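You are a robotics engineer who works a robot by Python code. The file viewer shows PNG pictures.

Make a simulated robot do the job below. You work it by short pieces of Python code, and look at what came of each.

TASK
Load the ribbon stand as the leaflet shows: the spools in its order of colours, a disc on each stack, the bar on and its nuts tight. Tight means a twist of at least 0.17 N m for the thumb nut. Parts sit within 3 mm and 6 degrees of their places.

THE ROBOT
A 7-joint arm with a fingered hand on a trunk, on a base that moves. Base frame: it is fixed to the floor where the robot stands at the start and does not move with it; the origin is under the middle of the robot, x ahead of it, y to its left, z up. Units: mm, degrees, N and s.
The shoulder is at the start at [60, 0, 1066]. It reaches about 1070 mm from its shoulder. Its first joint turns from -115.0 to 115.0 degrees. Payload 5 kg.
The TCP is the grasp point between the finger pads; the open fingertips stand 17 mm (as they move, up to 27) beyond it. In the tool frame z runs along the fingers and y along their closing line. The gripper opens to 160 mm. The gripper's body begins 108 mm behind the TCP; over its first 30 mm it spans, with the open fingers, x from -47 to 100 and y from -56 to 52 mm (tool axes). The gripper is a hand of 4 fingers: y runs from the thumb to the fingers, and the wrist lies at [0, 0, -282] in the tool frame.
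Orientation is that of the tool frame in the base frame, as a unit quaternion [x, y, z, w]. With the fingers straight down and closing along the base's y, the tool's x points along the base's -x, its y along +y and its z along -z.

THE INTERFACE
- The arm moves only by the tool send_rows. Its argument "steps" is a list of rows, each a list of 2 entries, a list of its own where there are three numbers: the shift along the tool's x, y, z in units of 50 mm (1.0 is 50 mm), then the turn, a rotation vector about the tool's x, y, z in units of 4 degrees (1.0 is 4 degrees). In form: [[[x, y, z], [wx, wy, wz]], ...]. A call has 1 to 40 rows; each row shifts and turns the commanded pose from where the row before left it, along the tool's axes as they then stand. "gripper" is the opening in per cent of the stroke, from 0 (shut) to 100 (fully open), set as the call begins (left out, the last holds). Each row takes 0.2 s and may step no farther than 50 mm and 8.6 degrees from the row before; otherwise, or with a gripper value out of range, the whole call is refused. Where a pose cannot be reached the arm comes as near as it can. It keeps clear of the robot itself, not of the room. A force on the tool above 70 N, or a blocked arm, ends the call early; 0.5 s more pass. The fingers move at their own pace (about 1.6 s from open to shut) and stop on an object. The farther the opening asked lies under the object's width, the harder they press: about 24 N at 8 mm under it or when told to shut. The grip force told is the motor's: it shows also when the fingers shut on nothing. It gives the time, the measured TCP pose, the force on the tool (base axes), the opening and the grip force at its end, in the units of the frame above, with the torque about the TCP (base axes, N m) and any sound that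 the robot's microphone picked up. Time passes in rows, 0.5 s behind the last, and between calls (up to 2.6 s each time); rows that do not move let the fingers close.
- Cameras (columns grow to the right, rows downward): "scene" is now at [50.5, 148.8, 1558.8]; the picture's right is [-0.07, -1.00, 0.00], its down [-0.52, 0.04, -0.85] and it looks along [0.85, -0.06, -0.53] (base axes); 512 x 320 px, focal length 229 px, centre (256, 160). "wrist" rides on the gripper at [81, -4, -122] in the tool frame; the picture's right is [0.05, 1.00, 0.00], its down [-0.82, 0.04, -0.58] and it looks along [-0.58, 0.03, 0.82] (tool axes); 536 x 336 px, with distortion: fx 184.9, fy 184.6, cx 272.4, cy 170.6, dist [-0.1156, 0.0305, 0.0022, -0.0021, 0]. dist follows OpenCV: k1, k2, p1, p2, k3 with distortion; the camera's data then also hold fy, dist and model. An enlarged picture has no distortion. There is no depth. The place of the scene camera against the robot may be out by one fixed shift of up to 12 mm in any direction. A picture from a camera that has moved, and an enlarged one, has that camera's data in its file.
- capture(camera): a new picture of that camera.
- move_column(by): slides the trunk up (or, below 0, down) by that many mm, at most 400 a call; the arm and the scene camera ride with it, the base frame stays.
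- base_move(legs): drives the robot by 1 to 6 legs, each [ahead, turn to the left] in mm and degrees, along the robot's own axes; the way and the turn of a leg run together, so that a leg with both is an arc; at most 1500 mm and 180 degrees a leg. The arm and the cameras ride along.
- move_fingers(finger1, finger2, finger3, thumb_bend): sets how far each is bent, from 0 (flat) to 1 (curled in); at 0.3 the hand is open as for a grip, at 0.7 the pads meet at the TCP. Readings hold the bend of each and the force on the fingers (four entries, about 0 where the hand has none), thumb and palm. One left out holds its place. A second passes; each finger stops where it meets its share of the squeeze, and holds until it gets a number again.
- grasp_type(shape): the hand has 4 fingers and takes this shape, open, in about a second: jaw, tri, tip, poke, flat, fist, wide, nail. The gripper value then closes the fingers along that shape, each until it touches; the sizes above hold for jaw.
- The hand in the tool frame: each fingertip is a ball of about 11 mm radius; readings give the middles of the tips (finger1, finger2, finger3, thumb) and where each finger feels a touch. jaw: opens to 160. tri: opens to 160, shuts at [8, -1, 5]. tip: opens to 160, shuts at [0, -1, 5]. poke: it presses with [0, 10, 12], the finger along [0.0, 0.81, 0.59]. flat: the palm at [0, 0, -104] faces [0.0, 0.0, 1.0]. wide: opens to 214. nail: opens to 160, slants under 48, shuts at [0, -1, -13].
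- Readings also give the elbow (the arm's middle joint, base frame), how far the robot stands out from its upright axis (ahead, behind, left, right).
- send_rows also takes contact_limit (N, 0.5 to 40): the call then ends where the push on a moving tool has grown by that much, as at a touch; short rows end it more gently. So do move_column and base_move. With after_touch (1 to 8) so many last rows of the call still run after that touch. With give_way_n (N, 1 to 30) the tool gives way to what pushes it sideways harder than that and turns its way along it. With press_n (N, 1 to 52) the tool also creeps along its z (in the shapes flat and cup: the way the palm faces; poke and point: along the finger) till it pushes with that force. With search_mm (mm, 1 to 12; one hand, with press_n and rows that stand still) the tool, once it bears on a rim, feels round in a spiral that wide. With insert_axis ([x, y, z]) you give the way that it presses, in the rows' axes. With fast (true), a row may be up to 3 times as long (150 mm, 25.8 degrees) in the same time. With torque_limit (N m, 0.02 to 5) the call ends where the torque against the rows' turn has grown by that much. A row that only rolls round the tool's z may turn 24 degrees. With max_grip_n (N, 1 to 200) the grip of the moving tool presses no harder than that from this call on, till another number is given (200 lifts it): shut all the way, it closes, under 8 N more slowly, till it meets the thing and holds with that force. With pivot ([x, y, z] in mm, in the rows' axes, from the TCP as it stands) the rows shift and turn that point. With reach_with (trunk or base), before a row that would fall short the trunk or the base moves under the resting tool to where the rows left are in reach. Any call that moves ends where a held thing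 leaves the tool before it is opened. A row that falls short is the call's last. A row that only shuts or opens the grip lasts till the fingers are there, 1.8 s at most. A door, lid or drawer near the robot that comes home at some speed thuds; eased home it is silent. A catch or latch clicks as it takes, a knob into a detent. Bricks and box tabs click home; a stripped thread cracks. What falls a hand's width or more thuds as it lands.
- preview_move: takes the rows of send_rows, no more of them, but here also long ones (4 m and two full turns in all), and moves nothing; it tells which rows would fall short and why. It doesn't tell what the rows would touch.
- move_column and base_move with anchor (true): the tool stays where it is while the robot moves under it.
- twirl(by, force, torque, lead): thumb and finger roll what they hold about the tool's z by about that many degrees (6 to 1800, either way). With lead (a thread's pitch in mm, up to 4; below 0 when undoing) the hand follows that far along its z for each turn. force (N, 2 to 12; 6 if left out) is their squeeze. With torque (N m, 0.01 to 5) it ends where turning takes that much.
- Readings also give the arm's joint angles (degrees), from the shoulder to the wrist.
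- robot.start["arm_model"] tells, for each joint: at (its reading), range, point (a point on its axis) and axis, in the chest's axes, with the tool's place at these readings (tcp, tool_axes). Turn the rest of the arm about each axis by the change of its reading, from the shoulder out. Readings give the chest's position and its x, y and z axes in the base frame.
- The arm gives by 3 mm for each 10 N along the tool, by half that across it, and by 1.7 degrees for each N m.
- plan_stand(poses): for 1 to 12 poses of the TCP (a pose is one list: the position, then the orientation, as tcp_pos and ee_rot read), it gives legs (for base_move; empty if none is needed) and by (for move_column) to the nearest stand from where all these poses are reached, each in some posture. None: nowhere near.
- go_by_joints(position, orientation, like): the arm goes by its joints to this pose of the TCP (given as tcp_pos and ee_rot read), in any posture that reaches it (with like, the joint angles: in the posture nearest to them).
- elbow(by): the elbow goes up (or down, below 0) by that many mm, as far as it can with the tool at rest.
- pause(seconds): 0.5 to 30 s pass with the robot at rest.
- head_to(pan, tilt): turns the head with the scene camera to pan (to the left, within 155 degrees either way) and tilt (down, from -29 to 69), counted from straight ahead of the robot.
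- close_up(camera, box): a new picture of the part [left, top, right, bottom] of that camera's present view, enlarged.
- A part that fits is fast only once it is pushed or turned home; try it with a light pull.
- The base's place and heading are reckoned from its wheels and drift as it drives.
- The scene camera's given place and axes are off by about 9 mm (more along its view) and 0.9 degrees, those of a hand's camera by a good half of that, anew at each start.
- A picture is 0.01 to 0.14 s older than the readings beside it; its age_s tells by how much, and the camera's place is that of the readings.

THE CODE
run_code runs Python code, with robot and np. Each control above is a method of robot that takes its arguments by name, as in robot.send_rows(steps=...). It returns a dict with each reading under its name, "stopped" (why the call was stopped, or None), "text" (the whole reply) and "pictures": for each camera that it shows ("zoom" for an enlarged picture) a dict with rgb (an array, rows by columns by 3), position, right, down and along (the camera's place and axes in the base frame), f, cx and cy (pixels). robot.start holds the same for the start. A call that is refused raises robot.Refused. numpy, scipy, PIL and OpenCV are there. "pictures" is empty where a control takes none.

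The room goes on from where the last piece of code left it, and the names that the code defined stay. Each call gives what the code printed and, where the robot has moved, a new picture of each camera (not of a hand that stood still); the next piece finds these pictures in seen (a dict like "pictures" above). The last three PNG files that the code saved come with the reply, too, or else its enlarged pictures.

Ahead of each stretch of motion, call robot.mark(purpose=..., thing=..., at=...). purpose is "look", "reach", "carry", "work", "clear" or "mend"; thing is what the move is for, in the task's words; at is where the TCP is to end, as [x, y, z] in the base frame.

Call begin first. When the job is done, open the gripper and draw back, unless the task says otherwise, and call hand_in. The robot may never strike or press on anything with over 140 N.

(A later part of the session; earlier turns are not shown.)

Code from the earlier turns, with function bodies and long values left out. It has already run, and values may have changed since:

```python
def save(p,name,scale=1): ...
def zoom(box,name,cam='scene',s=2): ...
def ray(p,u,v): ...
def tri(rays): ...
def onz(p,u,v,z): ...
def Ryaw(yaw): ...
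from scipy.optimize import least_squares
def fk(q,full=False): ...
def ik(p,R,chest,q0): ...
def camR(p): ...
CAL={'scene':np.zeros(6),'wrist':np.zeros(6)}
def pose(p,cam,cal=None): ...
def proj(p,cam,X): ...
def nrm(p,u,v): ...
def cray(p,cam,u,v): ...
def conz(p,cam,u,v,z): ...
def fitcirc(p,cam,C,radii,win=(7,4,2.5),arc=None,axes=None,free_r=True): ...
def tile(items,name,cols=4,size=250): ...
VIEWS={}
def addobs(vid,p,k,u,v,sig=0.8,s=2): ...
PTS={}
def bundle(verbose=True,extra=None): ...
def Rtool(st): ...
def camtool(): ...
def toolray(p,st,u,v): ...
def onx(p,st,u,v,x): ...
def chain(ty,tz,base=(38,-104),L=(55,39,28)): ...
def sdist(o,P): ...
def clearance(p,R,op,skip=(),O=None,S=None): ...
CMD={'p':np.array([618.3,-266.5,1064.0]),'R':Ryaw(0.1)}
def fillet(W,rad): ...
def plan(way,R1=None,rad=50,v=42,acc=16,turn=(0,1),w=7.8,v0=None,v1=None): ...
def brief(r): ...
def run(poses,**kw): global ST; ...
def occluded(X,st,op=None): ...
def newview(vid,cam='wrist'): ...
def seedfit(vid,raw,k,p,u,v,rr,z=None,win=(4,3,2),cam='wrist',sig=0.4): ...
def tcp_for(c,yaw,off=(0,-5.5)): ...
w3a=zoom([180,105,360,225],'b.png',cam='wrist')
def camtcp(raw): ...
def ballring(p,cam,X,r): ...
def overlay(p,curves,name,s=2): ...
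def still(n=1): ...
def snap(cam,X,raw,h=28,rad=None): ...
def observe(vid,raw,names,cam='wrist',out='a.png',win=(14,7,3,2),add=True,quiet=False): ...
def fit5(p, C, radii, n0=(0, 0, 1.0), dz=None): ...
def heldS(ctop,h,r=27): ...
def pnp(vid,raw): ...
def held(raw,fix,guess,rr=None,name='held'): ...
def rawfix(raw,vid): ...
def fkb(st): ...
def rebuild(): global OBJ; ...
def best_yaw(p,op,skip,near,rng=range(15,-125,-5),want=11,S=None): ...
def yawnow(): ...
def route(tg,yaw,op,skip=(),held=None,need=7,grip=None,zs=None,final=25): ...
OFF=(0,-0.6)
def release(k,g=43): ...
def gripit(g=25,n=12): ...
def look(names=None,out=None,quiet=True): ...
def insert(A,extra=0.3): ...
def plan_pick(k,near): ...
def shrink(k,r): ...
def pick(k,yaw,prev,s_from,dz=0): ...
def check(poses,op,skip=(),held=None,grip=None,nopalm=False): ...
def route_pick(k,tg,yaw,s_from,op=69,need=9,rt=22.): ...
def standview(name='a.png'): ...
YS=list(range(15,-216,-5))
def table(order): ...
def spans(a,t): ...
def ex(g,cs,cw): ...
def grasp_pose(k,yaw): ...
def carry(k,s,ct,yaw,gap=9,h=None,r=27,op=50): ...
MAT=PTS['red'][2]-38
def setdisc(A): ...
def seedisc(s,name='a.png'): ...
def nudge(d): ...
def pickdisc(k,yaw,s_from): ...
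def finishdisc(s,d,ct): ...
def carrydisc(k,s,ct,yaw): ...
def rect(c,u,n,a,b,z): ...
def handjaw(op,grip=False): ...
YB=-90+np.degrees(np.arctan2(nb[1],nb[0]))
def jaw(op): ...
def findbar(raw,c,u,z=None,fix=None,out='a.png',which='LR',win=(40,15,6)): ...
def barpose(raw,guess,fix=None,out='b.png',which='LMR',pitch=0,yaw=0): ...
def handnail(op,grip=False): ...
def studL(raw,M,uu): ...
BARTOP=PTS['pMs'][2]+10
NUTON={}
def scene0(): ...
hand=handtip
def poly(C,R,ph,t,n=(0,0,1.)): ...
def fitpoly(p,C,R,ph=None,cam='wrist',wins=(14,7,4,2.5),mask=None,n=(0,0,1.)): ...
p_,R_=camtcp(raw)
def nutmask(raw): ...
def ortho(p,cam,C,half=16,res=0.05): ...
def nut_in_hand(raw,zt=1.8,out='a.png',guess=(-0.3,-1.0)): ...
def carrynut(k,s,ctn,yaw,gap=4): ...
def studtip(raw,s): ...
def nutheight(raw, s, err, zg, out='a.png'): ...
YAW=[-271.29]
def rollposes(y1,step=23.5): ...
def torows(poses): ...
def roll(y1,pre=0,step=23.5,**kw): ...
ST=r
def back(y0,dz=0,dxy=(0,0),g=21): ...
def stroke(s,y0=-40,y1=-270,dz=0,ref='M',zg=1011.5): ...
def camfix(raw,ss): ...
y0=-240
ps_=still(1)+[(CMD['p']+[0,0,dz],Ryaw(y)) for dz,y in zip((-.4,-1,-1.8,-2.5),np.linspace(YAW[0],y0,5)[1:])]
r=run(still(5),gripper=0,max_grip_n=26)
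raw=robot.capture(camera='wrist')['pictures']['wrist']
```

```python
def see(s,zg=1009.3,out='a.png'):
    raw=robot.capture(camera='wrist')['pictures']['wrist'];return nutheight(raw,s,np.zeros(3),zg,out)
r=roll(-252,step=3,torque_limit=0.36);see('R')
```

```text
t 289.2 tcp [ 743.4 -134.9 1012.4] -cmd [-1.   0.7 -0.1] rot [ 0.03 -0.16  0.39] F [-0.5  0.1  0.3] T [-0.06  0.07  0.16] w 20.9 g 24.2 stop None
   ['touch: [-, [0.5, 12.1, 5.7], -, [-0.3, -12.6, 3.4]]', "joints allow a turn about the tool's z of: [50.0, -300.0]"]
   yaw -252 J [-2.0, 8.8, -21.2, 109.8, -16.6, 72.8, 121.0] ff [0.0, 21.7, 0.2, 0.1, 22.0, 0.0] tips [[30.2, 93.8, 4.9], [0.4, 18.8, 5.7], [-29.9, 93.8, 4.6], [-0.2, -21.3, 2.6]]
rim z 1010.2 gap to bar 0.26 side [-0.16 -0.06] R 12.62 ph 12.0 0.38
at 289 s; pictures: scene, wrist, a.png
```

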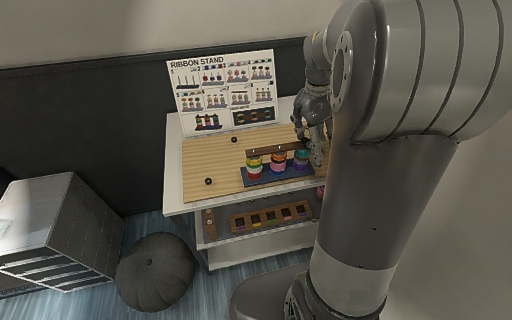

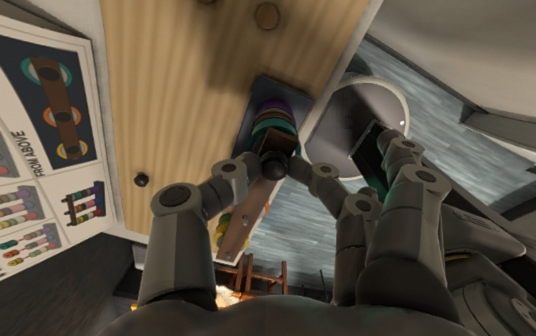

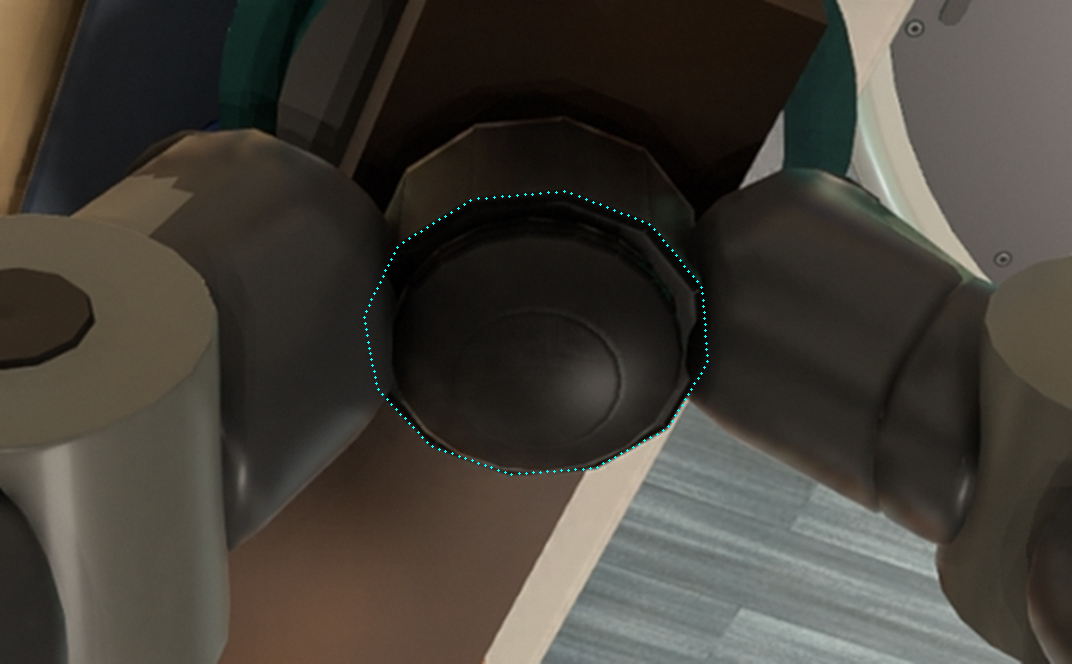

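```python
r=run(rollposes(-260,2)+[(CMD['p'].copy(),Ryaw(-260))],torque_limit=0.11);YAW[0]=-260;print(r['finger forces']);see('R')
```

```text
t 290.7 tcp [ 743.5 -134.8 1012.7] -cmd [-0.9  0.8  0.2] rot [0.31 0.19 0.55] F [-0.8 -0.8 -2.9] T [-0.02  0.07  0.22] w 20.9 g 24.1 stop None
   ['touch: [-, [-0.2, 12.0, 5.4], -, [0.4, -12.7, 2.8]]', "joints allow a turn about the tool's z of: [40.0, -300.0]"]
[0.0, 21.7, 0.0, 0.0, 21.1, 0.0]
rim z 1009.92 gap to bar -0.01 side [0.91 0.21] R 12.56 ph 5.5 0.35
at 291 s; pictures: scene, wrist, a.png
```

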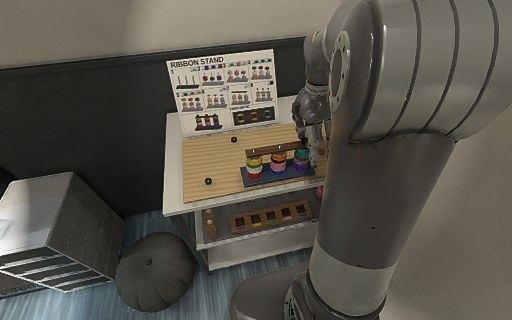

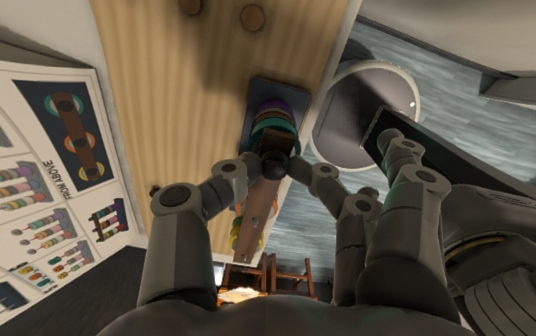

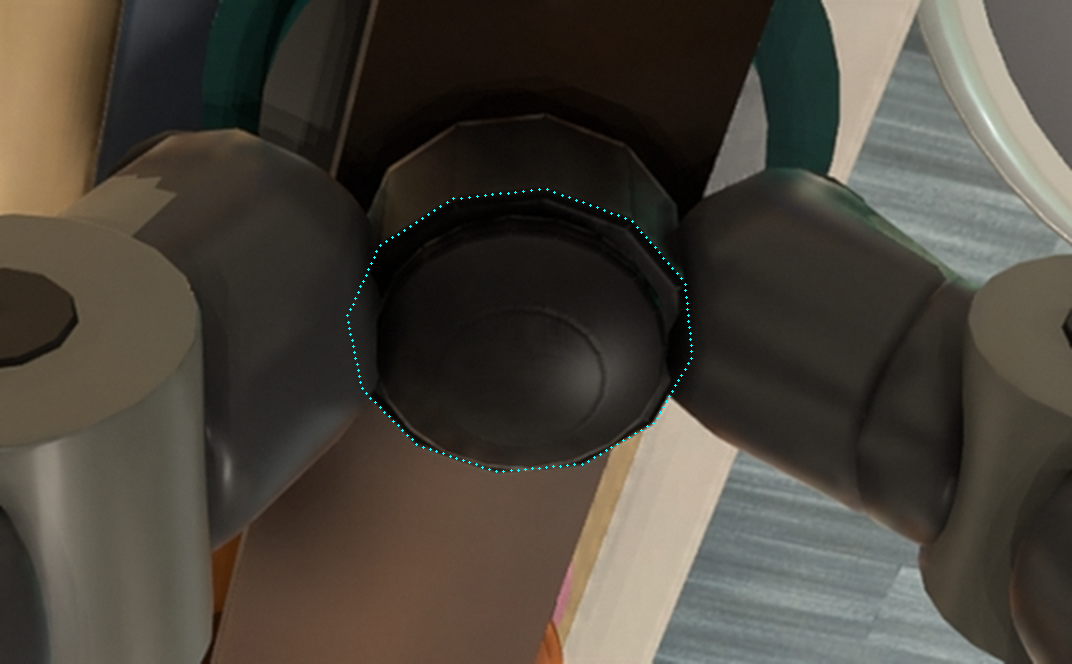

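```python
raw=robot.capture(camera='wrist')['pictures']['wrist']
for s in 'ML':
    it=studtip(raw,s);print(s,it[1]['C']-PTS['p'+s+'t'],it[1]['r'],it[1]['inl'])
def scenestuds(ss,out='a.png'):
    rs=robot.capture(camera='scene')['pictures']['scene'];q=robot.close_up(camera='scene',box=[240,135,296,170])['pictures']['zoom'];q['fix']=np.r_[CAL['shift'],0,0,0];t=np.linspace(0,6.28,20)
    overlay(q,[proj(q,'scene',PTS['p'+s+'t']+np.c_[2*np.cos(t),2*np.sin(t),0*t]) for s in ss],out)
scenestuds('LM')
NUTON['R']=1014.;rebuild()
IDLE=np.array([[x,97,4,12] for x in (-30,30)]+[[x,85,-22,12] for x in (-30,30)])
for k in ('nut1','nut3'):
    a=np.array([clearance(tcp_for(np.r_[PTS[k][:2],MAT+18.5],y,OFF),Ryaw(y).as_matrix(),42,[k],S=np.r_[hand(42,'both'),IDLE])[0] for y in YS]);print(k,spans(a,12))
```

```text
M [0.76 0.49 0.  ] [1.98] 0.9583333333333334
L [0.72 0.73 0.  ] [2.01] 1.0
nut1 [(15, -140)]
nut3 [(15, -25), (-155, -215)]
at 291 s; pictures: a.png
```

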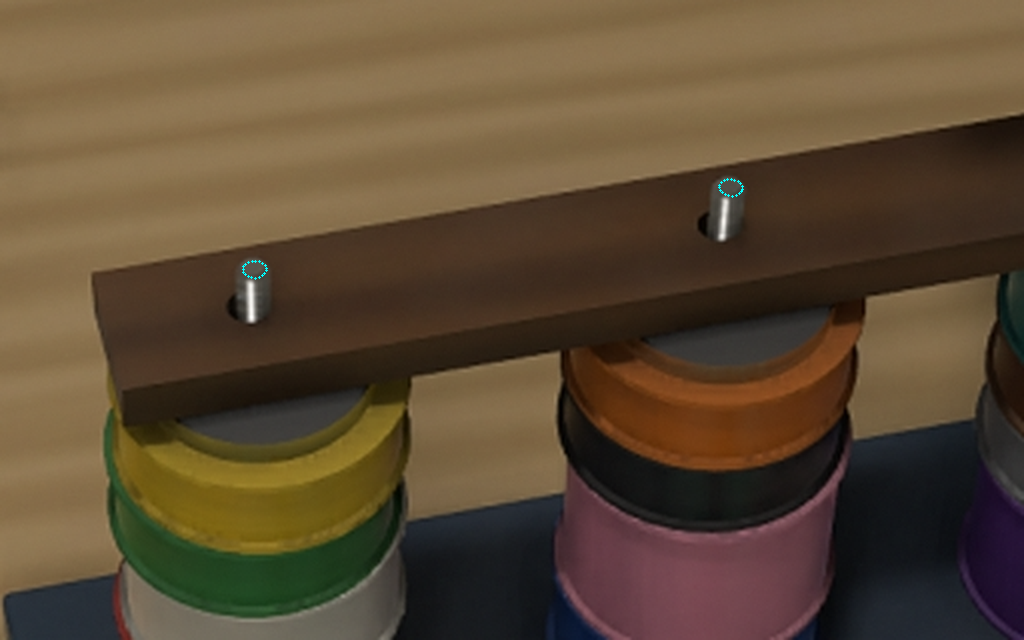

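```python
q=robot.close_up(camera='scene',box=[218,130,250,150])['pictures']['zoom'];q['fix']=np.r_[CAL['shift'],0,0,0]
ft=fitpoly(q,np.r_[PTS['nut3'][:2],MAT+16.7],12.45,cam='scene',wins=(20,10,5,3),mask=lambda P:(P-P.mean(0))[:,0]>-3);print(ft['C'],ft['R'],ft['inl'],PTS['nut3']);tile([(q,ft,'nut3')],'b.png',cols=1,size=300)
assert np.linalg.norm((ft['C']-PTS['nut3'])[:2])<3
PTS['nut3']=ft['C']+[0.2,0.2,0]
def picknut(k,yaw):
    rebuild();tg=tcp_for(np.r_[PTS[k][:2],MAT+21.5],yaw,(0,-1.0));p0=CMD['p'].copy()
    up=[(p0+[0,0,z],CMD['R']) for z in (7,20)];sv=dict(CMD);CMD['p']=up[-1][0]
    best=None
    for z2 in (960,990,1020,1050):
        ps=plan([np.r_[p0[:2],1052],np.r_[p0[:2]*.45+tg[:2]*.55,1052],np.r_[tg[:2],z2],tg],yaw,rad=[20,60,min(60,z2-tg[2]-30)],v0=14,turn=(0.03,0.85),v1=3)
        c=check(ps,42,skip=[k])
        if c[0]>12: best=ps;break
    CMD.update(sv);print(len(best),c,z2,np.array([p for p,_ in best]).round(0).tolist())
    robot.mark(purpose='clear',thing='thumb nut',at=[float(x) for x in p0]);run(still(1),gripper=26,max_grip_n=8)
    robot.mark(purpose='reach',thing='thumb nut',at=[float(x) for x in tg])
    r=run(up+best);YAW[0]=yaw;assert r['stopped'] is None and np.linalg.norm(r['wrist_force'])<6
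    return pinch()
def pinch():
    global ST
    r=robot.move_fingers(finger1=0,finger2=0.8,finger3=0,thumb_bend=0.8);ST=r;brief(r);print('   ',r['fingertips'],r['finger forces']);return r
r=picknut('nut3',-180)
raw=robot.capture(camera='wrist')['pictures']['wrist'];p_,R_=camtcp(raw);print(p_,fkb(ST)[0])
zt=np.mean([p_[2],fkb(ST)[0][2]-1.0,ST['tcp_pos'][2]-1.2])-876.6;print('rim in tool z',zt)
C,ctn,q=nut_in_hand(raw,zt=zt)
```

```text
[942.78  73.36 877.41] 12.392422697990382 0.3472222222222222 [939.13  73.15 881.23]
Traceback (most recent call last):
  File "code101", line 4, in <module>
    assert np.linalg.norm((ft['C']-PTS['nut3'])[:2])<3
           ^^^^^^^^^^^^^^^^^^^^^^^^^^^^^^^^^^^^^^^^^^^
AssertionError
at 291 s; pictures: b.png
```

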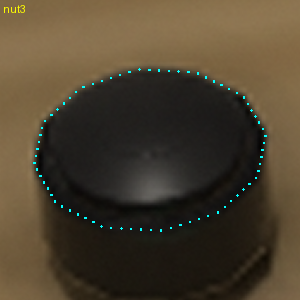

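```python
qa=dict(w3a,fix=VIEWS['W3']['fix']);f3=fitpoly(qa,ft['C'],12.45,wins=(8,5,3,2));print(f3['C'],f3['R'],f3['inl'])
X,e=tri([cray(qa,'wrist',*f3['uv']),cray(q,'scene',*ft['uv'])]);print(X,e);tile([(qa,f3,'nut3')],'b.png',cols=1,size=300)
```

```text
[942.43  72.93 877.41] 12.505605195463595 0.4027777777777778
[942.31  73.16 877.77] [np.float64(0.2472585329268955), np.float64(0.24725853292680516)]
at 291 s; pictures: b.png
```

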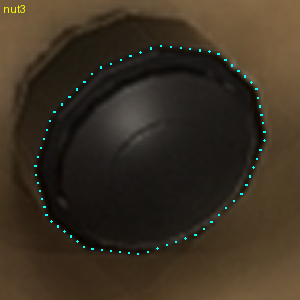

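```python
PTS['nut3']=np.array([942.6,73.1,877.4])
def pinch():
    global ST
    r=robot.move_fingers(finger1=0,finger2=0.8,finger3=0,thumb_bend=0.8);ST=r;brief(r);print('   ',r['fingertips'],r['finger forces']);return r
def picknut(k,yaw):
    rebuild();tg=tcp_for(np.r_[PTS[k][:2],MAT+21.5],yaw,(0,-1.0));p0=CMD['p'].copy()
    up=[(p0+[0,0,z],CMD['R']) for z in (7,20)];sv=dict(CMD);CMD['p']=up[-1][0]
    best=None
    for z2 in (960,990,1020,1050):
        ps=plan([np.r_[p0[:2],1052],np.r_[p0[:2]*.45+tg[:2]*.55,1052],np.r_[tg[:2],z2],tg],yaw,rad=[20,60,min(60,z2-tg[2]-30)],v0=14,turn=(0.03,0.85),v1=3)
        c=check(ps,42,skip=[k]);c=min(c,(check(ps[:-3],42)[0],k,0))
        if c[0]>9: best=ps;break
    CMD.update(sv);print(c,z2);print(len(best),np.array([p for p,_ in best]).round(0).tolist())
    robot.mark(purpose='clear',thing='thumb nut',at=[float(x) for x in p0]);run(still(1),gripper=26,max_grip_n=8)
    robot.mark(purpose='reach',thing='thumb nut',at=[float(x) for x in tg])
    r=run(up+best);YAW[0]=yaw;assert r['stopped'] is None and np.linalg.norm(r['wrist_force'])<6
    return pinch()
r=picknut('nut3',-180)
raw=robot.capture(camera='wrist')['pictures']['wrist'];p_,R_=camtcp(raw);print(p_,fkb(ST)[0])
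zt=np.mean([p_[2],fkb(ST)[0][2]-1.0,ST['tcp_pos'][2]-1.2])-876.9;print('rim in tool z',zt)
C,ctn,q=nut_in_hand(raw,zt=zt)
```

```text
(13.4, 'nut3', 0) 960
15 [[750.0, -129.0, 1050.0], [773.0, -105.0, 1052.0], [795.0, -82.0, 1052.0], [814.0, -62.0, 1052.0], [832.0, -44.0, 1050.0], [848.0, -27.0, 1045.0], [864.0, -11.0, 1037.0], [878.0, 5.0, 1025.0], [893.0, 20.0, 1011.0], [909.0, 36.0, 995.0], [926.0, 55.0, 975.0], [940.0, 69.0, 942.0], [943.0, 72.0, 911.0], [943.0, 72.0, 891.0], [943.0, 72.0, 882.0]]
t 292.9 tcp [ 744.4 -135.6 1011.2] -cmd [ 0.   0.  -1.3] rot [ 0.25 -0.06  0.3 ] F [ 0.1 -0.3  0.3] T [ 0.   -0.02 -0.03] w 42.9 g 0.1 stop None
   ['mean force: [-0.26, -0.18, -1.02]', "joints allow a turn about the tool's z of: [40.0, -300.0]"]
t 296.8 tcp [943.4  72.1 881.3] -cmd [ 0.8  0.  -0.9] rot [0.11 0.11 0.11] F [ 0.7 -0.5 -1.4] T [ 0.04  0.01 -0.03] w 42.9 g 0.1 stop None
   ["joints allow a turn about the tool's z of: [180.0, -270.0]"]
t 298.0 tcp [943.3  71.9 881.3] -cmd [ 0.7 -0.2 -0.9] rot [0.   0.11 0.11] F [-0.7  0.8  0. ] T [0.   0.02 0.03] w 128.3 g 3.1 stop None
   ['mean force: [0.01, 0.09, -0.23]', 'touch: [-, [0.0, 15.9, 3.4], -, [1.0, -9.9, 2.5]]']
    [[29.8, 118.7, -9.6], [0.1, 23.6, 4.3], [-29.2, 126.1, -15.9], [0.2, -19.8, 1.6]] [0.0, 3.7, 0.1, 0.0, 3.6, 0.0]
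[943.81  72.47 879.59] [942.74  71.66 881.6 ]
rim in tool z 3.1968501701045398
nut in tool [-0.59  1.02  3.19] R 12.34 ph 8.5 inl 0.26
at 298 s; pictures: scene, wrist, a.png
```

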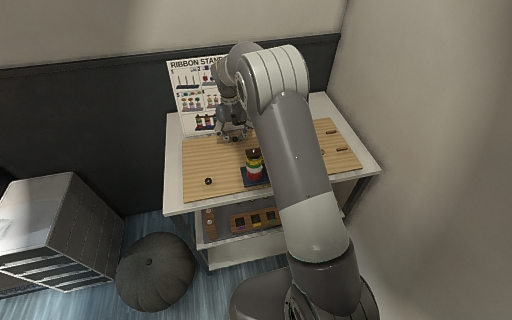

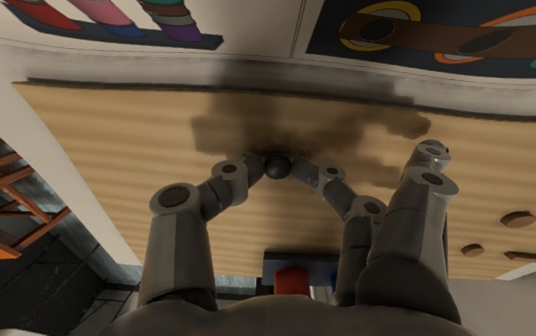

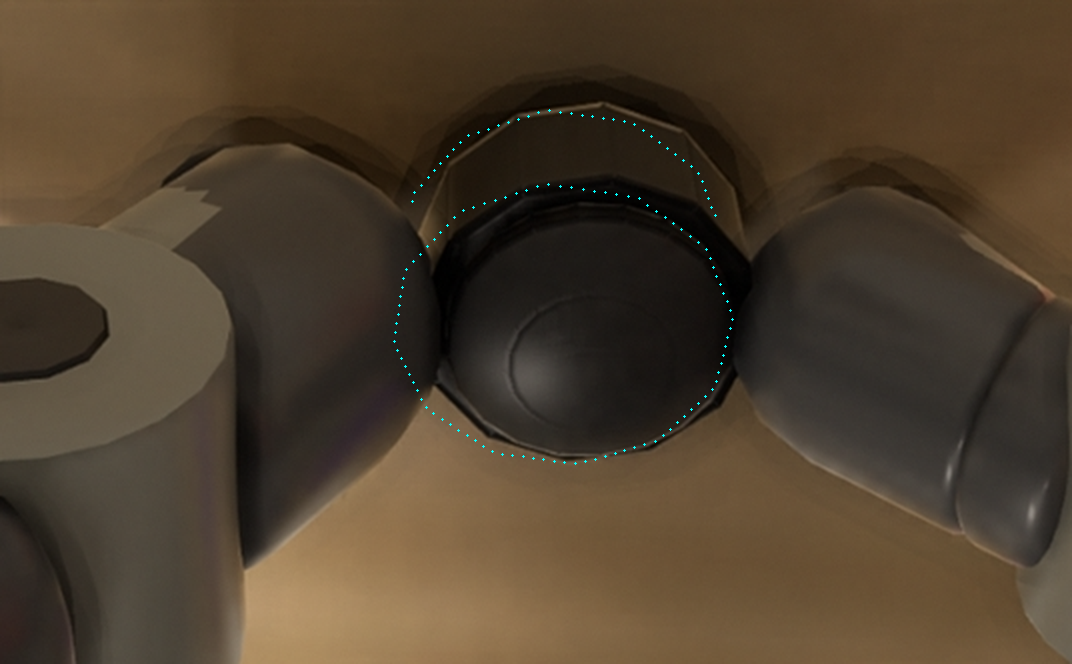

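```python
tg=CMD['p']+[0,0,-1.0]
r=run(still(1),gripper=19);print(r['fingertips'])
r=run([(tg,CMD['R'])]*5,gripper=8,max_grip_n=8);print(r['fingertips'],r['finger forces'])
raw=robot.capture(camera='wrist')['pictures']['wrist'];p_,R_=camtcp(raw);print(p_,fkb(ST)[0])
zt=np.mean([p_[2],fkb(ST)[0][2]-1.0,ST['tcp_pos'][2]-1.2])-876.9;print('rim in tool z',zt)
C,ctn,q=nut_in_hand(raw,zt=zt,guess=(0,-0.5))
```

```text
t 298.7 tcp [943.3  72.  881.5] -cmd [ 0.7 -0.1 -0.7] rot [0.   0.   0.11] F [ 0.5 -0.2  0.7] T [ 0.01 -0.01  0.02] w 29.7 g 0.1 stop None
   ['mean force: [0.12, 0.09, 0.16]', "joints allow a turn about the tool's z of: [180.0, -270.0]"]
[[30.3, 124.0, -13.8], [0.3, 25.9, 6.2], [-29.4, 125.6, -15.4], [0.5, -28.7, 3.8]]
t 300.2 tcp [943.3  72.  881.3] -cmd [ 0.7 -0.1  0.1] rot [0.11 0.11 0.11] F [ 0.2  0.6 -0.2] T [0.03 0.03 0.01] w 21.6 g 7.3 stop None
   ['mean force: [0.06, -0.24, 0.3]', 'touch: [-, [0.2, 12.6, 6.3], -, [-0.4, -12.7, 3.9]]', "joints allow a turn about the tool's z of: [180.0, -270.0]"]
[[30.0, 103.3, -0.3], [-0.2, 19.8, 6.1], [-30.6, 105.2, -0.4], [0.3, -23.0, 3.9]] [0.1, 7.4, 0.0, 0.0, 7.4, 0.0]
[943.8   72.48 879.6 ] [942.74  71.66 881.6 ]
rim in tool z 3.1997501139405813
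nut in tool [ 0.32 -0.49  3.2 ] R 12.65 ph 24.5 inl 0.45
at 300 s; pictures: scene, wrist, a.png
```

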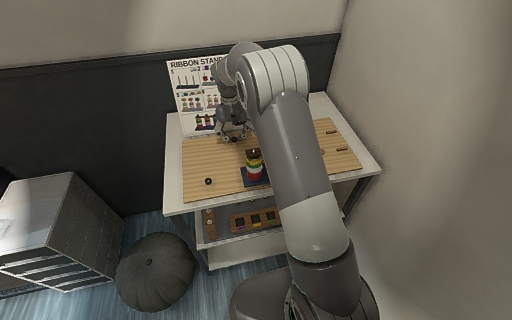

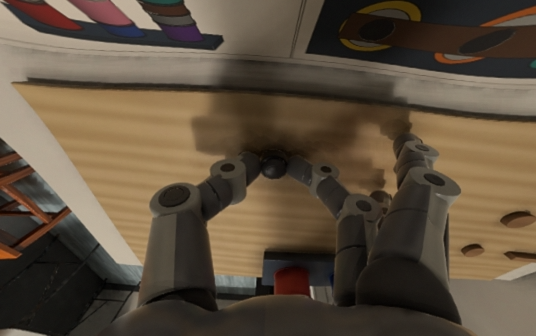

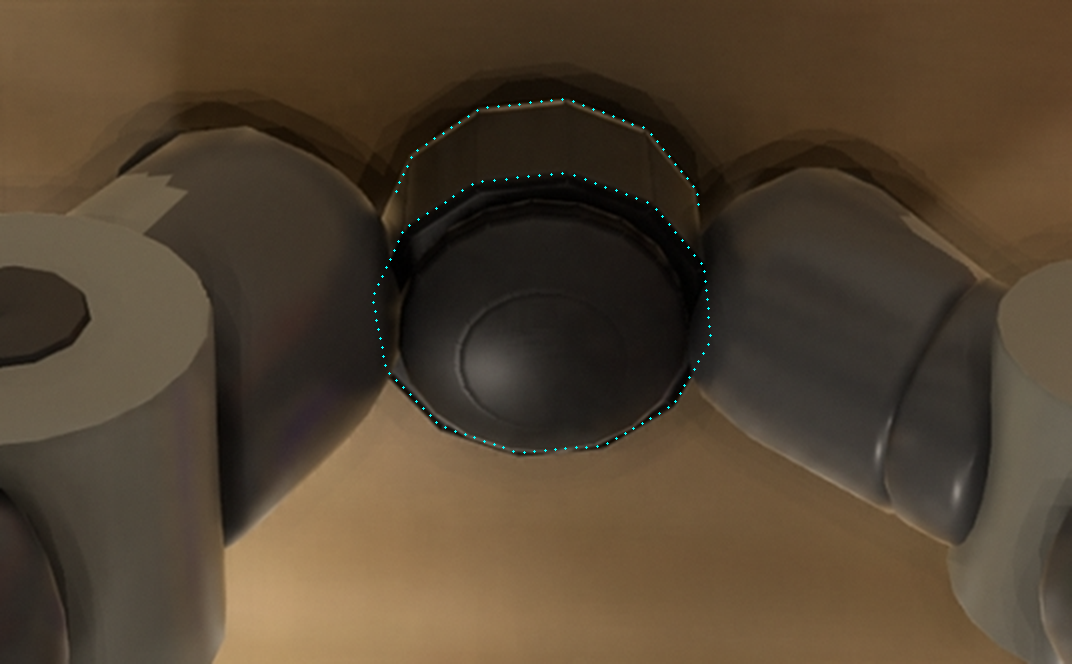

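```python
ZT=3.2;NB=ZT+16.0
carrynut('nut3','M',ctn,YB);YAW[0]=YB
raw=robot.capture(camera='wrist')['pictures']['wrist'];it=studtip(raw,'L');err=PTS['pLt']-it[1]['C'];print(err,it[1]['r'],it[1]['inl'])
C,ctn,q=nut_in_hand(raw,zt=ZT,guess=ctn[:2]);dn=PTS['pMt']-(C+err)+[0,0,16];print('stud - nut',dn)
q['fix']=np.r_[err,0,0,0];t=np.linspace(0,6.28,40)
overlay(q,[proj(q,'wrist',np.r_[PTS['pMt'][:2],0]+np.c_[3*np.cos(t),3*np.sin(t),z+0*t]) for z in (BARTOP,)],'b.png');zoom([255,125,305,160],'c.png')
```

```text
18 120 (23.4, 'pinM', 16)
t 304.2 tcp [ 745.9  -53.5 1028.2] -cmd [-0.8 -2.7 -1.3] rot [0.08 0.08 0.07] F [-0.1  0.  -0.1] T [ 0.01 -0.01 -0.05] w 21.6 g 7.9 stop None
   ['touch: [-, [-0.5, 11.5, 4.9], -, [0.0, -12.5, 3.7]]', "joints allow a turn about the tool's z of: [200.0, -140.0]"]
[[30.3, 94.8, 4.4], [-0.2, 19.8, 6.1], [-30.1, 94.5, 5.3], [0.3, -23.0, 3.9]] [0.0, 7.3, 0.0, 0.1, 7.3, 0.0]
[0.49 0.02 0.  ] [2.01] 1.0
nut in tool [ 0.34 -0.44  3.2 ] R 12.4 ph 23.6 inl 0.31
stud - nut [ 0.4   1.49 -2.55]
at 304 s; pictures: scene, wrist, a.png, b.png, c.png
```

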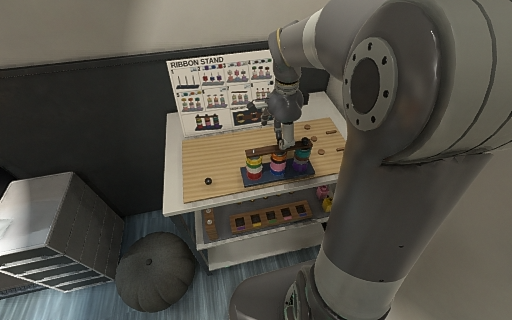

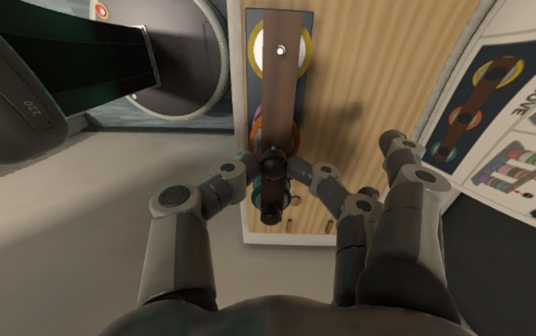

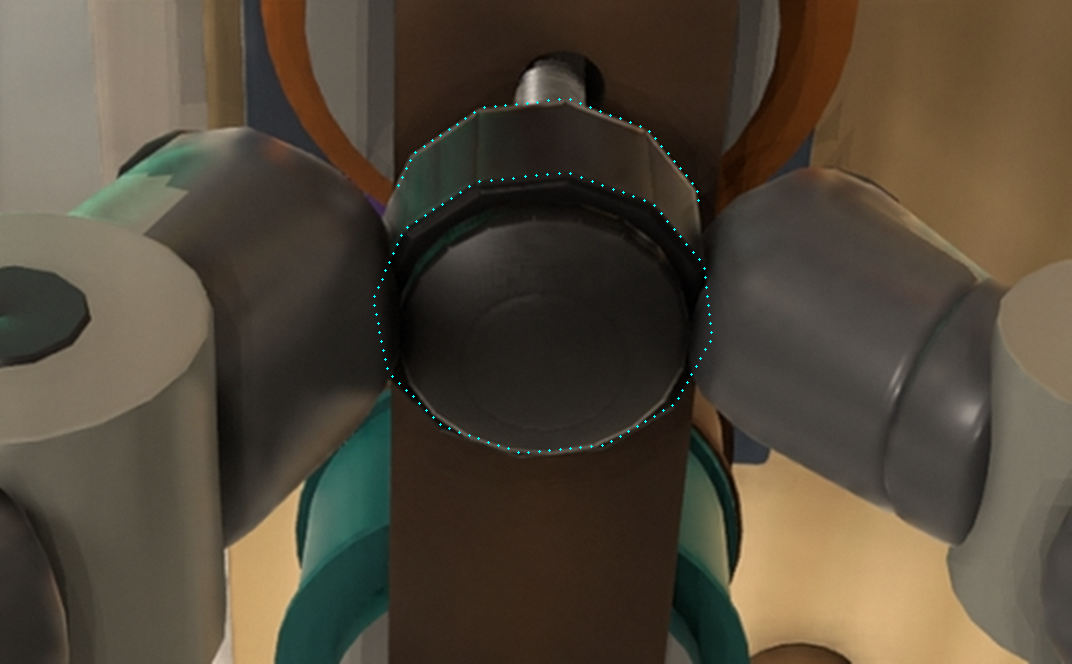

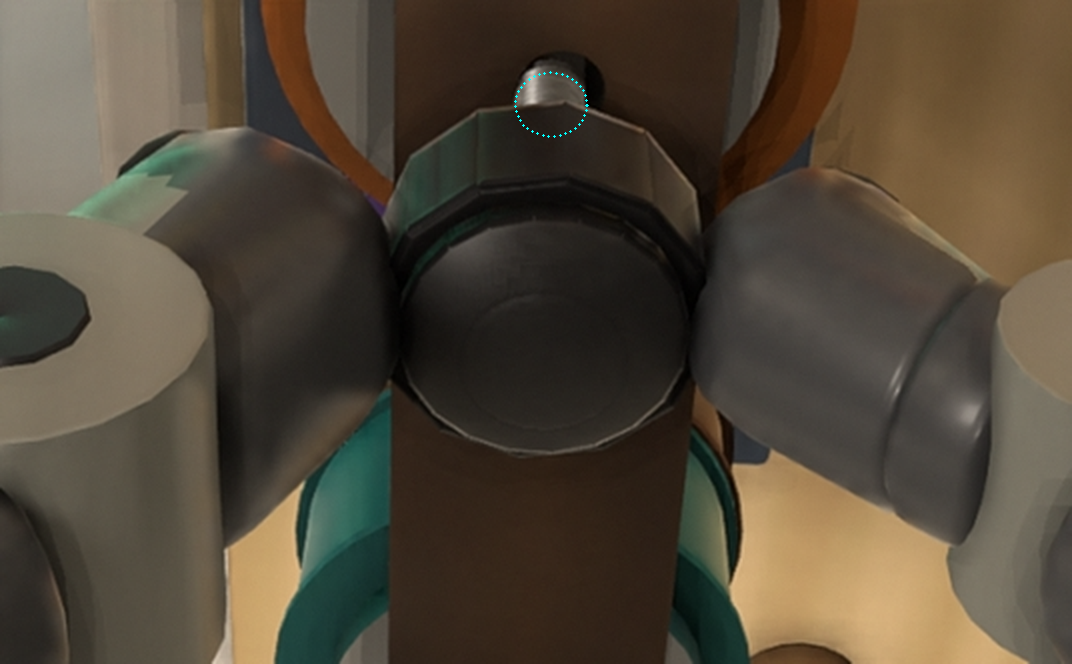

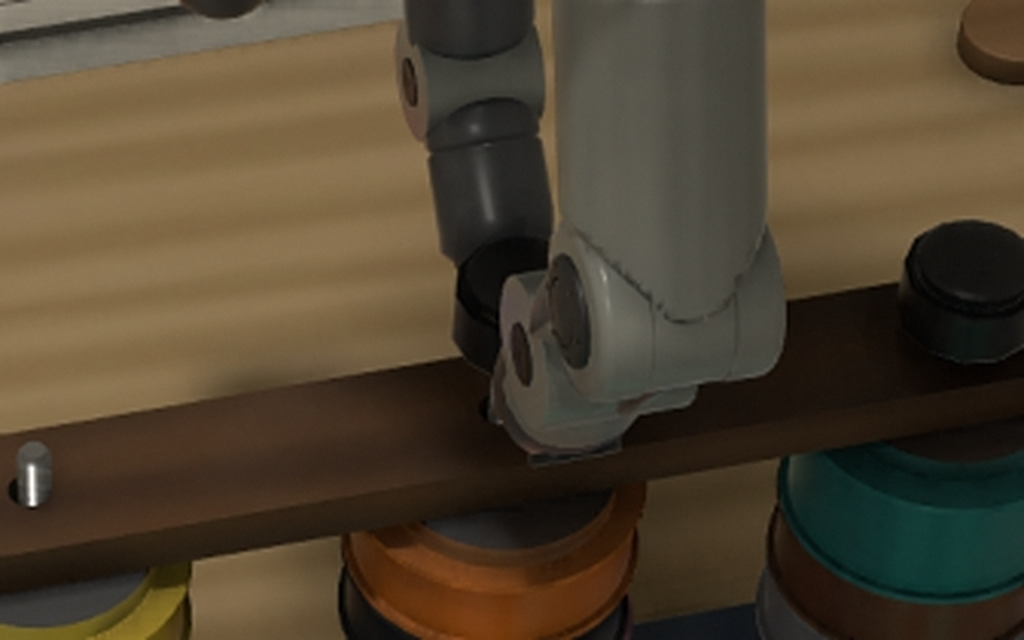

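```python
def nutoffset(s,ref,out='a.png'):
    raw=robot.capture(camera='wrist')['pictures']['wrist'];it=studtip(raw,ref);err=PTS['p'+ref+'t']-it[1]['C']
    C,ct,q=nut_in_hand(raw,zt=ZT,guess=ctn[:2],out=out);dn=PTS['p'+s+'t']-(C+err)+[0,0,16];print('stud - nut',dn,'ref',round(it[1]['inl'],2),camtcp(raw)[0][2].round(1),fkb(ST)[0][2].round(1));return dn
nudge([0.4,1.3,-1.5]);dn=nutoffset('M','L')
if np.linalg.norm(dn[:2])<1.2:
    p0=CMD['p']+np.r_[0.7*dn[:2],0]
    r=run([(p0-[0,0,z],CMD['R']) for z in (1,2.5,4,5.5,7,8,9,10)],contact_limit=3);print(r['finger forces']);dn=nutoffset('M','L')
```

```text
t 304.9 tcp [ 747.1  -50.8 1027. ] -cmd [-0.  -1.3 -1. ] rot [ 0.    0.   -0.01] F [-0.2  0.6 -0.3] T [ 0.02 -0.01 -0.01] w 21.6 g 8.2 stop None
   ['touch: [-, [-0.1, 12.4, 5.7], -, [-0.4, -12.8, 3.9]]', "joints allow a turn about the tool's z of: [200.0, -150.0]"]
nut in tool [ 0.21 -0.64  3.2 ] R 12.28 ph 18.9 inl 0.28
stud - nut [-0.23 -0.72 -2.79] ref 1.0 1026.8 1026.9
t 307.3 tcp [ 746.3  -50.6 1017.8] -cmd [-0.7 -0.6 -0.2] rot [ 0.    0.   -0.01] F [ 1.1 -2.7 -1.7] T [ 0.   -0.05  0.  ] w 21.6 g 7.7 stop stopped in row 8: the force on the tool changed by as much as was asked; the commanded pose now lies on the row's line, as far along as the tool got
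   ['touch: [-, [0.2, 11.7, 6.6], -, [0.0, -12.9, 3.9]]', "joints allow a turn about the tool's z of: [200.0, -150.0]", "stopped in row 8: the force on the tool changed by as much as was asked; the commanded pose now lies on the row's line, as far along as the tool got"]
[0.0, 7.7, 0.1, 0.1, 7.0, 0.0]
nut in tool [-0.06 -0.71  3.2 ] R 12.28 ph 23.5 inl 0.35
stud - nut [ 0.19 -0.02  7.  ] ref 1.0 1017.0 1018.1
at 307 s; pictures: scene, wrist, a.png
```

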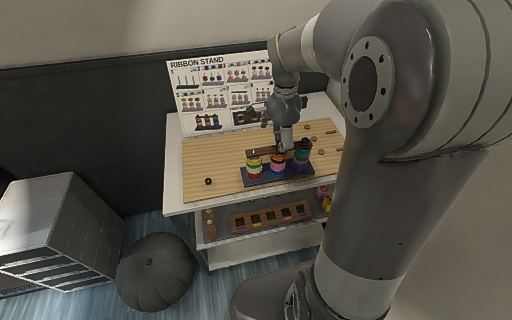

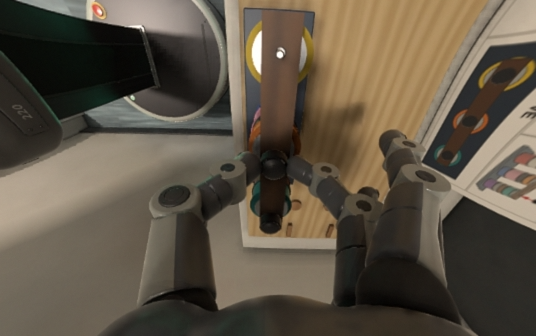

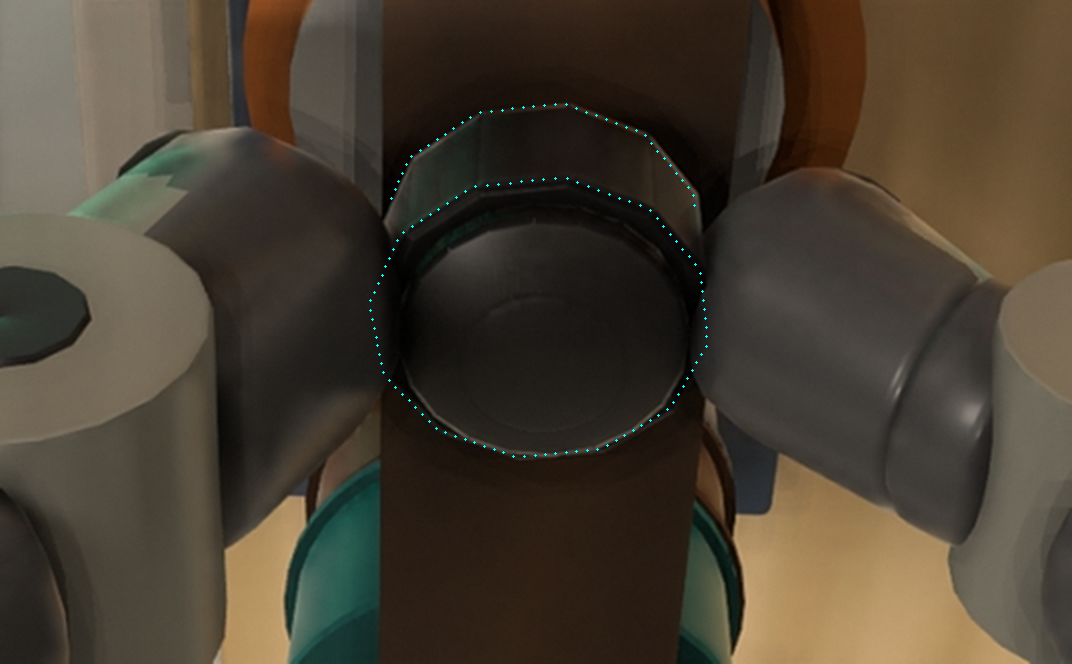

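```python
robot.mark(purpose='work',thing='thumb nut',at=[746.3,-50.5,1012.])
r=roll(-140,torque_limit=0.06)
def see2(s,zg):
    raw=robot.capture(camera='wrist')['pictures']['wrist'];return nutheight(raw,s,np.zeros(3),zg)
see2('M',1014.2)
def stroke2(s,dz,zg,dxy=(0,0),y0=10,y1=-280):
    back(y0,dz,dxy);r=pinch();assert min(r['finger forces'][1],r['finger forces'][4])>1.5
    r=roll(y1,torque_limit=0.055);see2(s,zg);return r
r=stroke2('M',-1.8,1013.2,dxy=PTS['pMt'][:2]-CMD['p'][:2])
```

```text
t 308.6 tcp [ 746.1  -50.7 1017.5] -cmd [-0.9 -0.7 -0.5] rot [ 0.    0.   -0.38] F [-0.2 -3.4 -0.1] T [-0.04 -0.01  0.05] w 21.6 g 8.6 stop None
   ['touch: [-, [-0.4, 12.4, 5.8], -, [1.0, -13.1, 4.9]]', "joints allow a turn about the tool's z of: [150.0, -200.0]"]
   yaw -140 J [11.1, 5.9, 4.5, 111.8, -20.9, 73.3, 23.6] ff [0.0, 8.4, 0.0, 0.0, 6.6, 0.0] tips [[30.3, 94.8, 4.4], [-0.2, 19.8, 6.1], [-30.1, 94.5, 5.3], [0.3, -23.0, 3.9]]
rim z 1015.1 gap to bar 5.16 side [ 0.42 -0.47] R 12.42 ph 4.4 0.51
t 312.0 tcp [ 744.8  -51.4 1015.3] -cmd [-1.4 -0.9 -0.9] rot [ 0.26 -0.32  0.21] F [-0.8 -0.5 -0.1] T [0.01 0.01 0.02] w 33.1 g 0.0 stop None
   ["joints allow a turn about the tool's z of: [300.0, -50.0]"]
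t 313.0 tcp [ 746.6  -53.4 1014.8] -cmd [ 0.4 -2.9 -1.4] rot [ 0.25 -0.21  0.1 ] F [ 1.2 -2.6 -0.7] T [0.04 0.01 0.01] w 136.6 g 5.4 stop None
   ['mean force: [0.22, -1.2, 0.22]', 'touch: [-, [-0.3, 14.5, 5.8], -, [0.8, -10.4, 1.2]]']
    [[30.3, 125.6, -16.6], [-0.6, 22.7, 6.3], [-30.4, 127.2, -16.9], [-0.2, -21.1, 2.5]] [0.1, 4.1, 0.0, 0.1, 7.1, 0.0]
t 316.3 tcp [ 747.6  -51.1 1015. ] -cmd [ 1.4 -0.6 -1.2] rot [-0.26 -0.22 -0.3 ] F [ 4.4 -0.3  1. ] T [0.   0.02 0.  ] w 137.2 g 5.7 stop None
   ['touch: [-, [-0.5, 14.1, 6.2], -, [0.5, -11.2, 1.8]]', "joints allow a turn about the tool's z of: [10.0, -340.0]"]
   yaw -280 J [0.9, 6.0, -6.2, 112.1, -19.7, 72.6, 162.9] ff [0.0, 3.3, 0.0, 0.0, 8.0, 0.0] tips [[30.3, 125.6, -16.6], [0.0, 21.7, 6.2], [-30.4, 127.2, -16.9], [-0.4, -22.4, 1.8]]
rim z 1012.21 gap to bar 2.27 side [ 2.07 -0.27] R 12.38 ph 16.0 0.31
at 316 s; pictures: scene, wrist, a.png
```

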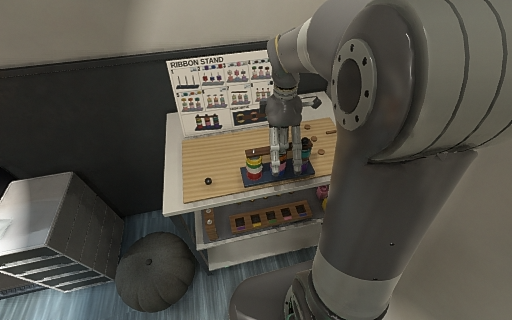

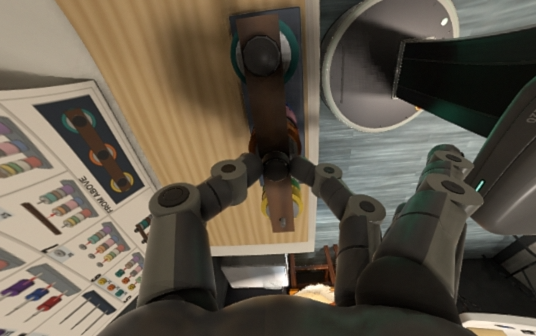

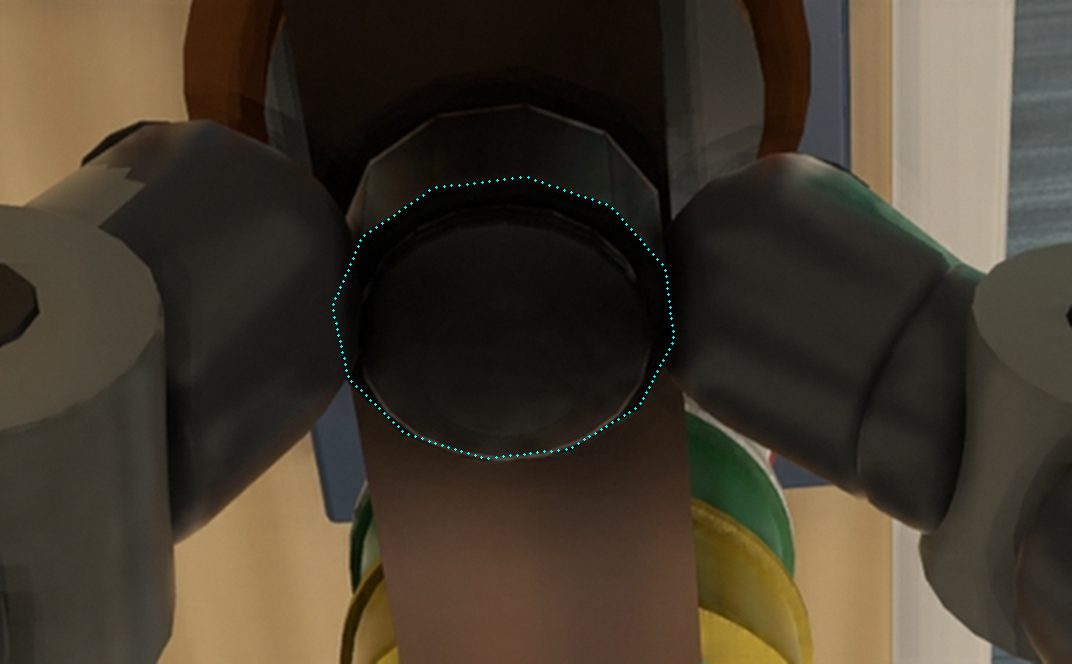

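```python
import inspect
robot.mark(purpose='work',thing='thumb nut',at=[746.2,-50.5,1014.3])
r=stroke2('M',-1.0,1012.0)
print(r['wrist_torque'],r['tcp_pos'])
```

```text
t 320.0 tcp [ 745.2  -50.  1013.6] -cmd [-1.   0.5 -1.6] rot [-0.2  -0.36  0.21] F [ 0.7  0.9 -0.2] T [-0.02  0.    0.01] w 33.6 g 0.1 stop None
   ["joints allow a turn about the tool's z of: [300.0, -50.0]"]
t 320.8 tcp [ 746.   -51.4 1013.2] -cmd [-0.2 -0.9 -2. ] rot [-0.09 -0.24 -0.02] F [-0.4 -3.2 -0.7] T [0.02 0.   0.02] w 136.4 g 5.5 stop None
   ['mean force: [0.1, -1.61, -0.13]', 'touch: [-, [0.0, 13.5, 5.3], -, [0.4, -11.3, 1.8]]']
    [[29.8, 126.1, -16.0], [-0.8, 22.4, 4.6], [-30.2, 126.3, -15.3], [-0.3, -21.2, 2.6]] [0.0, 3.4, 0.0, 0.0, 6.7, 0.1]
t 324.2 tcp [ 746.6  -49.8 1012.2] -cmd [ 0.4  0.7 -3. ] rot [ 0.22 -0.26 -0.23] F [ 1.8 -1.8  0.8] T [-0.01  0.06  0.01] w 136.4 g 5.4 stop None
   ['touch: [-, [-0.1, 14.5, 6.3], -, [0.7, -11.1, 2.6]]', "joints allow a turn about the tool's z of: [10.0, -340.0]"]
   yaw -280 J [-1.9, 6.2, -9.4, 112.1, -18.8, 72.4, 162.3] ff [0.0, 3.9, 0.0, 0.1, 6.5, 0.0] tips [[29.8, 126.1, -16.0], [0.5, 22.1, 5.7], [-30.2, 126.3, -15.3], [-0.3, -21.2, 2.6]]
rim z 1013.97 gap to bar 4.03 side [ 0.01 -0.  ] R 12.59 ph 28.6 0.34
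[-0.01, 0.06, 0.01] [746.6, -49.8, 1012.2]
at 324 s; pictures: scene, wrist, a.png
```

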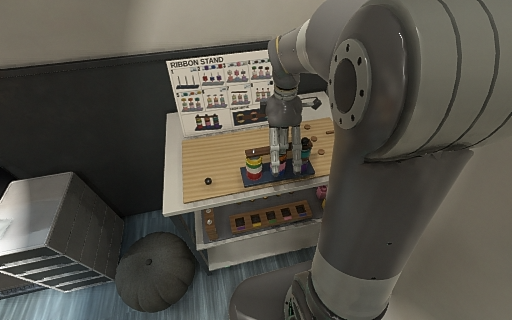

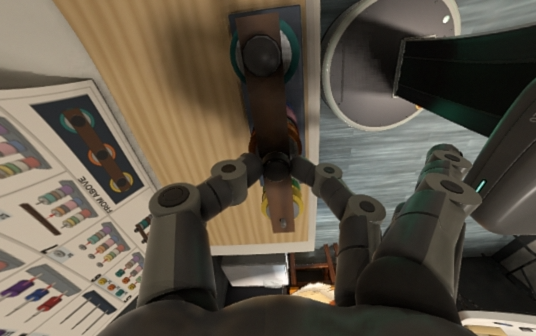

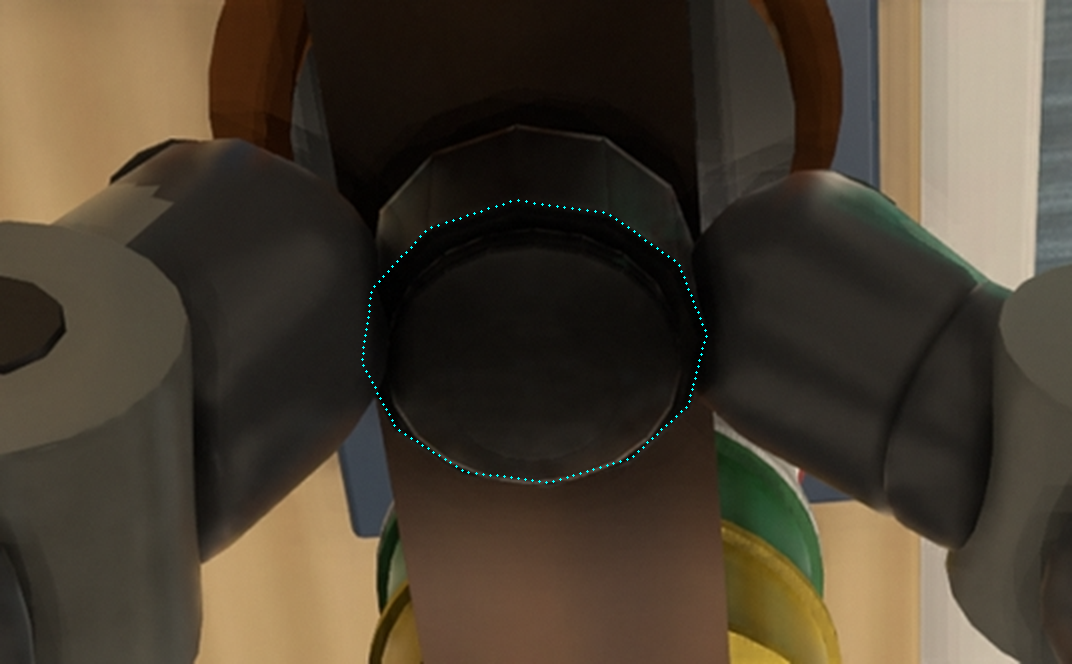

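```python
print(fkb(ST)[0],camtcp(seen['wrist'])[0])
r=stroke2('M',-0.3,1011.5)
print(r['wrist_torque'],r['tcp_pos'],fkb(ST)[0],camtcp(robot.capture(camera='wrist')['pictures']['wrist'])[0])
```

```text
[ 747.7   -50.89 1013.44] [ 747.74  -50.35 1013.45]
t 328.0 tcp [ 747.9  -49.4 1015.8] -cmd [1.7 1.1 0.9] rot [ 0.04 -0.46 -0.02] F [6.4 1.8 0.9] T [ 0.04 -0.07 -0.18] w 30.6 g 0.2 stop None
   ['touch: [-, [6.3, 27.0, 12.3], -, -]', "joints allow a turn about the tool's z of: [300.0, -50.0]"]
t 329.4 tcp [ 748.4  -49.2 1016. ] -cmd [2.2 1.3 1.1] rot [ 0.04 -0.46 -0.02] F [5.9 1.4 2.3] T [ 0.08 -0.1  -0.18] w 115.7 g 3.3 stop None
   ['mean force: [6.27, 1.49, 2.5]', 'touch: [-, [6.1, 26.0, 12.5], -, -]']
    [[30.3, 121.1, -10.9], [-0.2, 21.3, 3.8], [-30.5, 126.8, -17.4], [-0.2, -6.4, -1.6]] [0.0, 6.7, 0.0, 0.0, 0.0, 0.0]
Traceback (most recent call last):
  File "code110", line 2, in <module>
    r=stroke2('M',-0.3,1011.5)
  File "code107", line 8, in stroke2
    back(y0,dz,dxy);r=pinch();assert min(r['finger forces'][1],r['finger forces'][4])>1.5
                                     ^^^^^^^^^^^^^^^^^^^^^^^^^^^^^^^^^^^^^^^^^^^^^^^^^^^^
AssertionError
at 329 s; pictures: scene, wrist
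```

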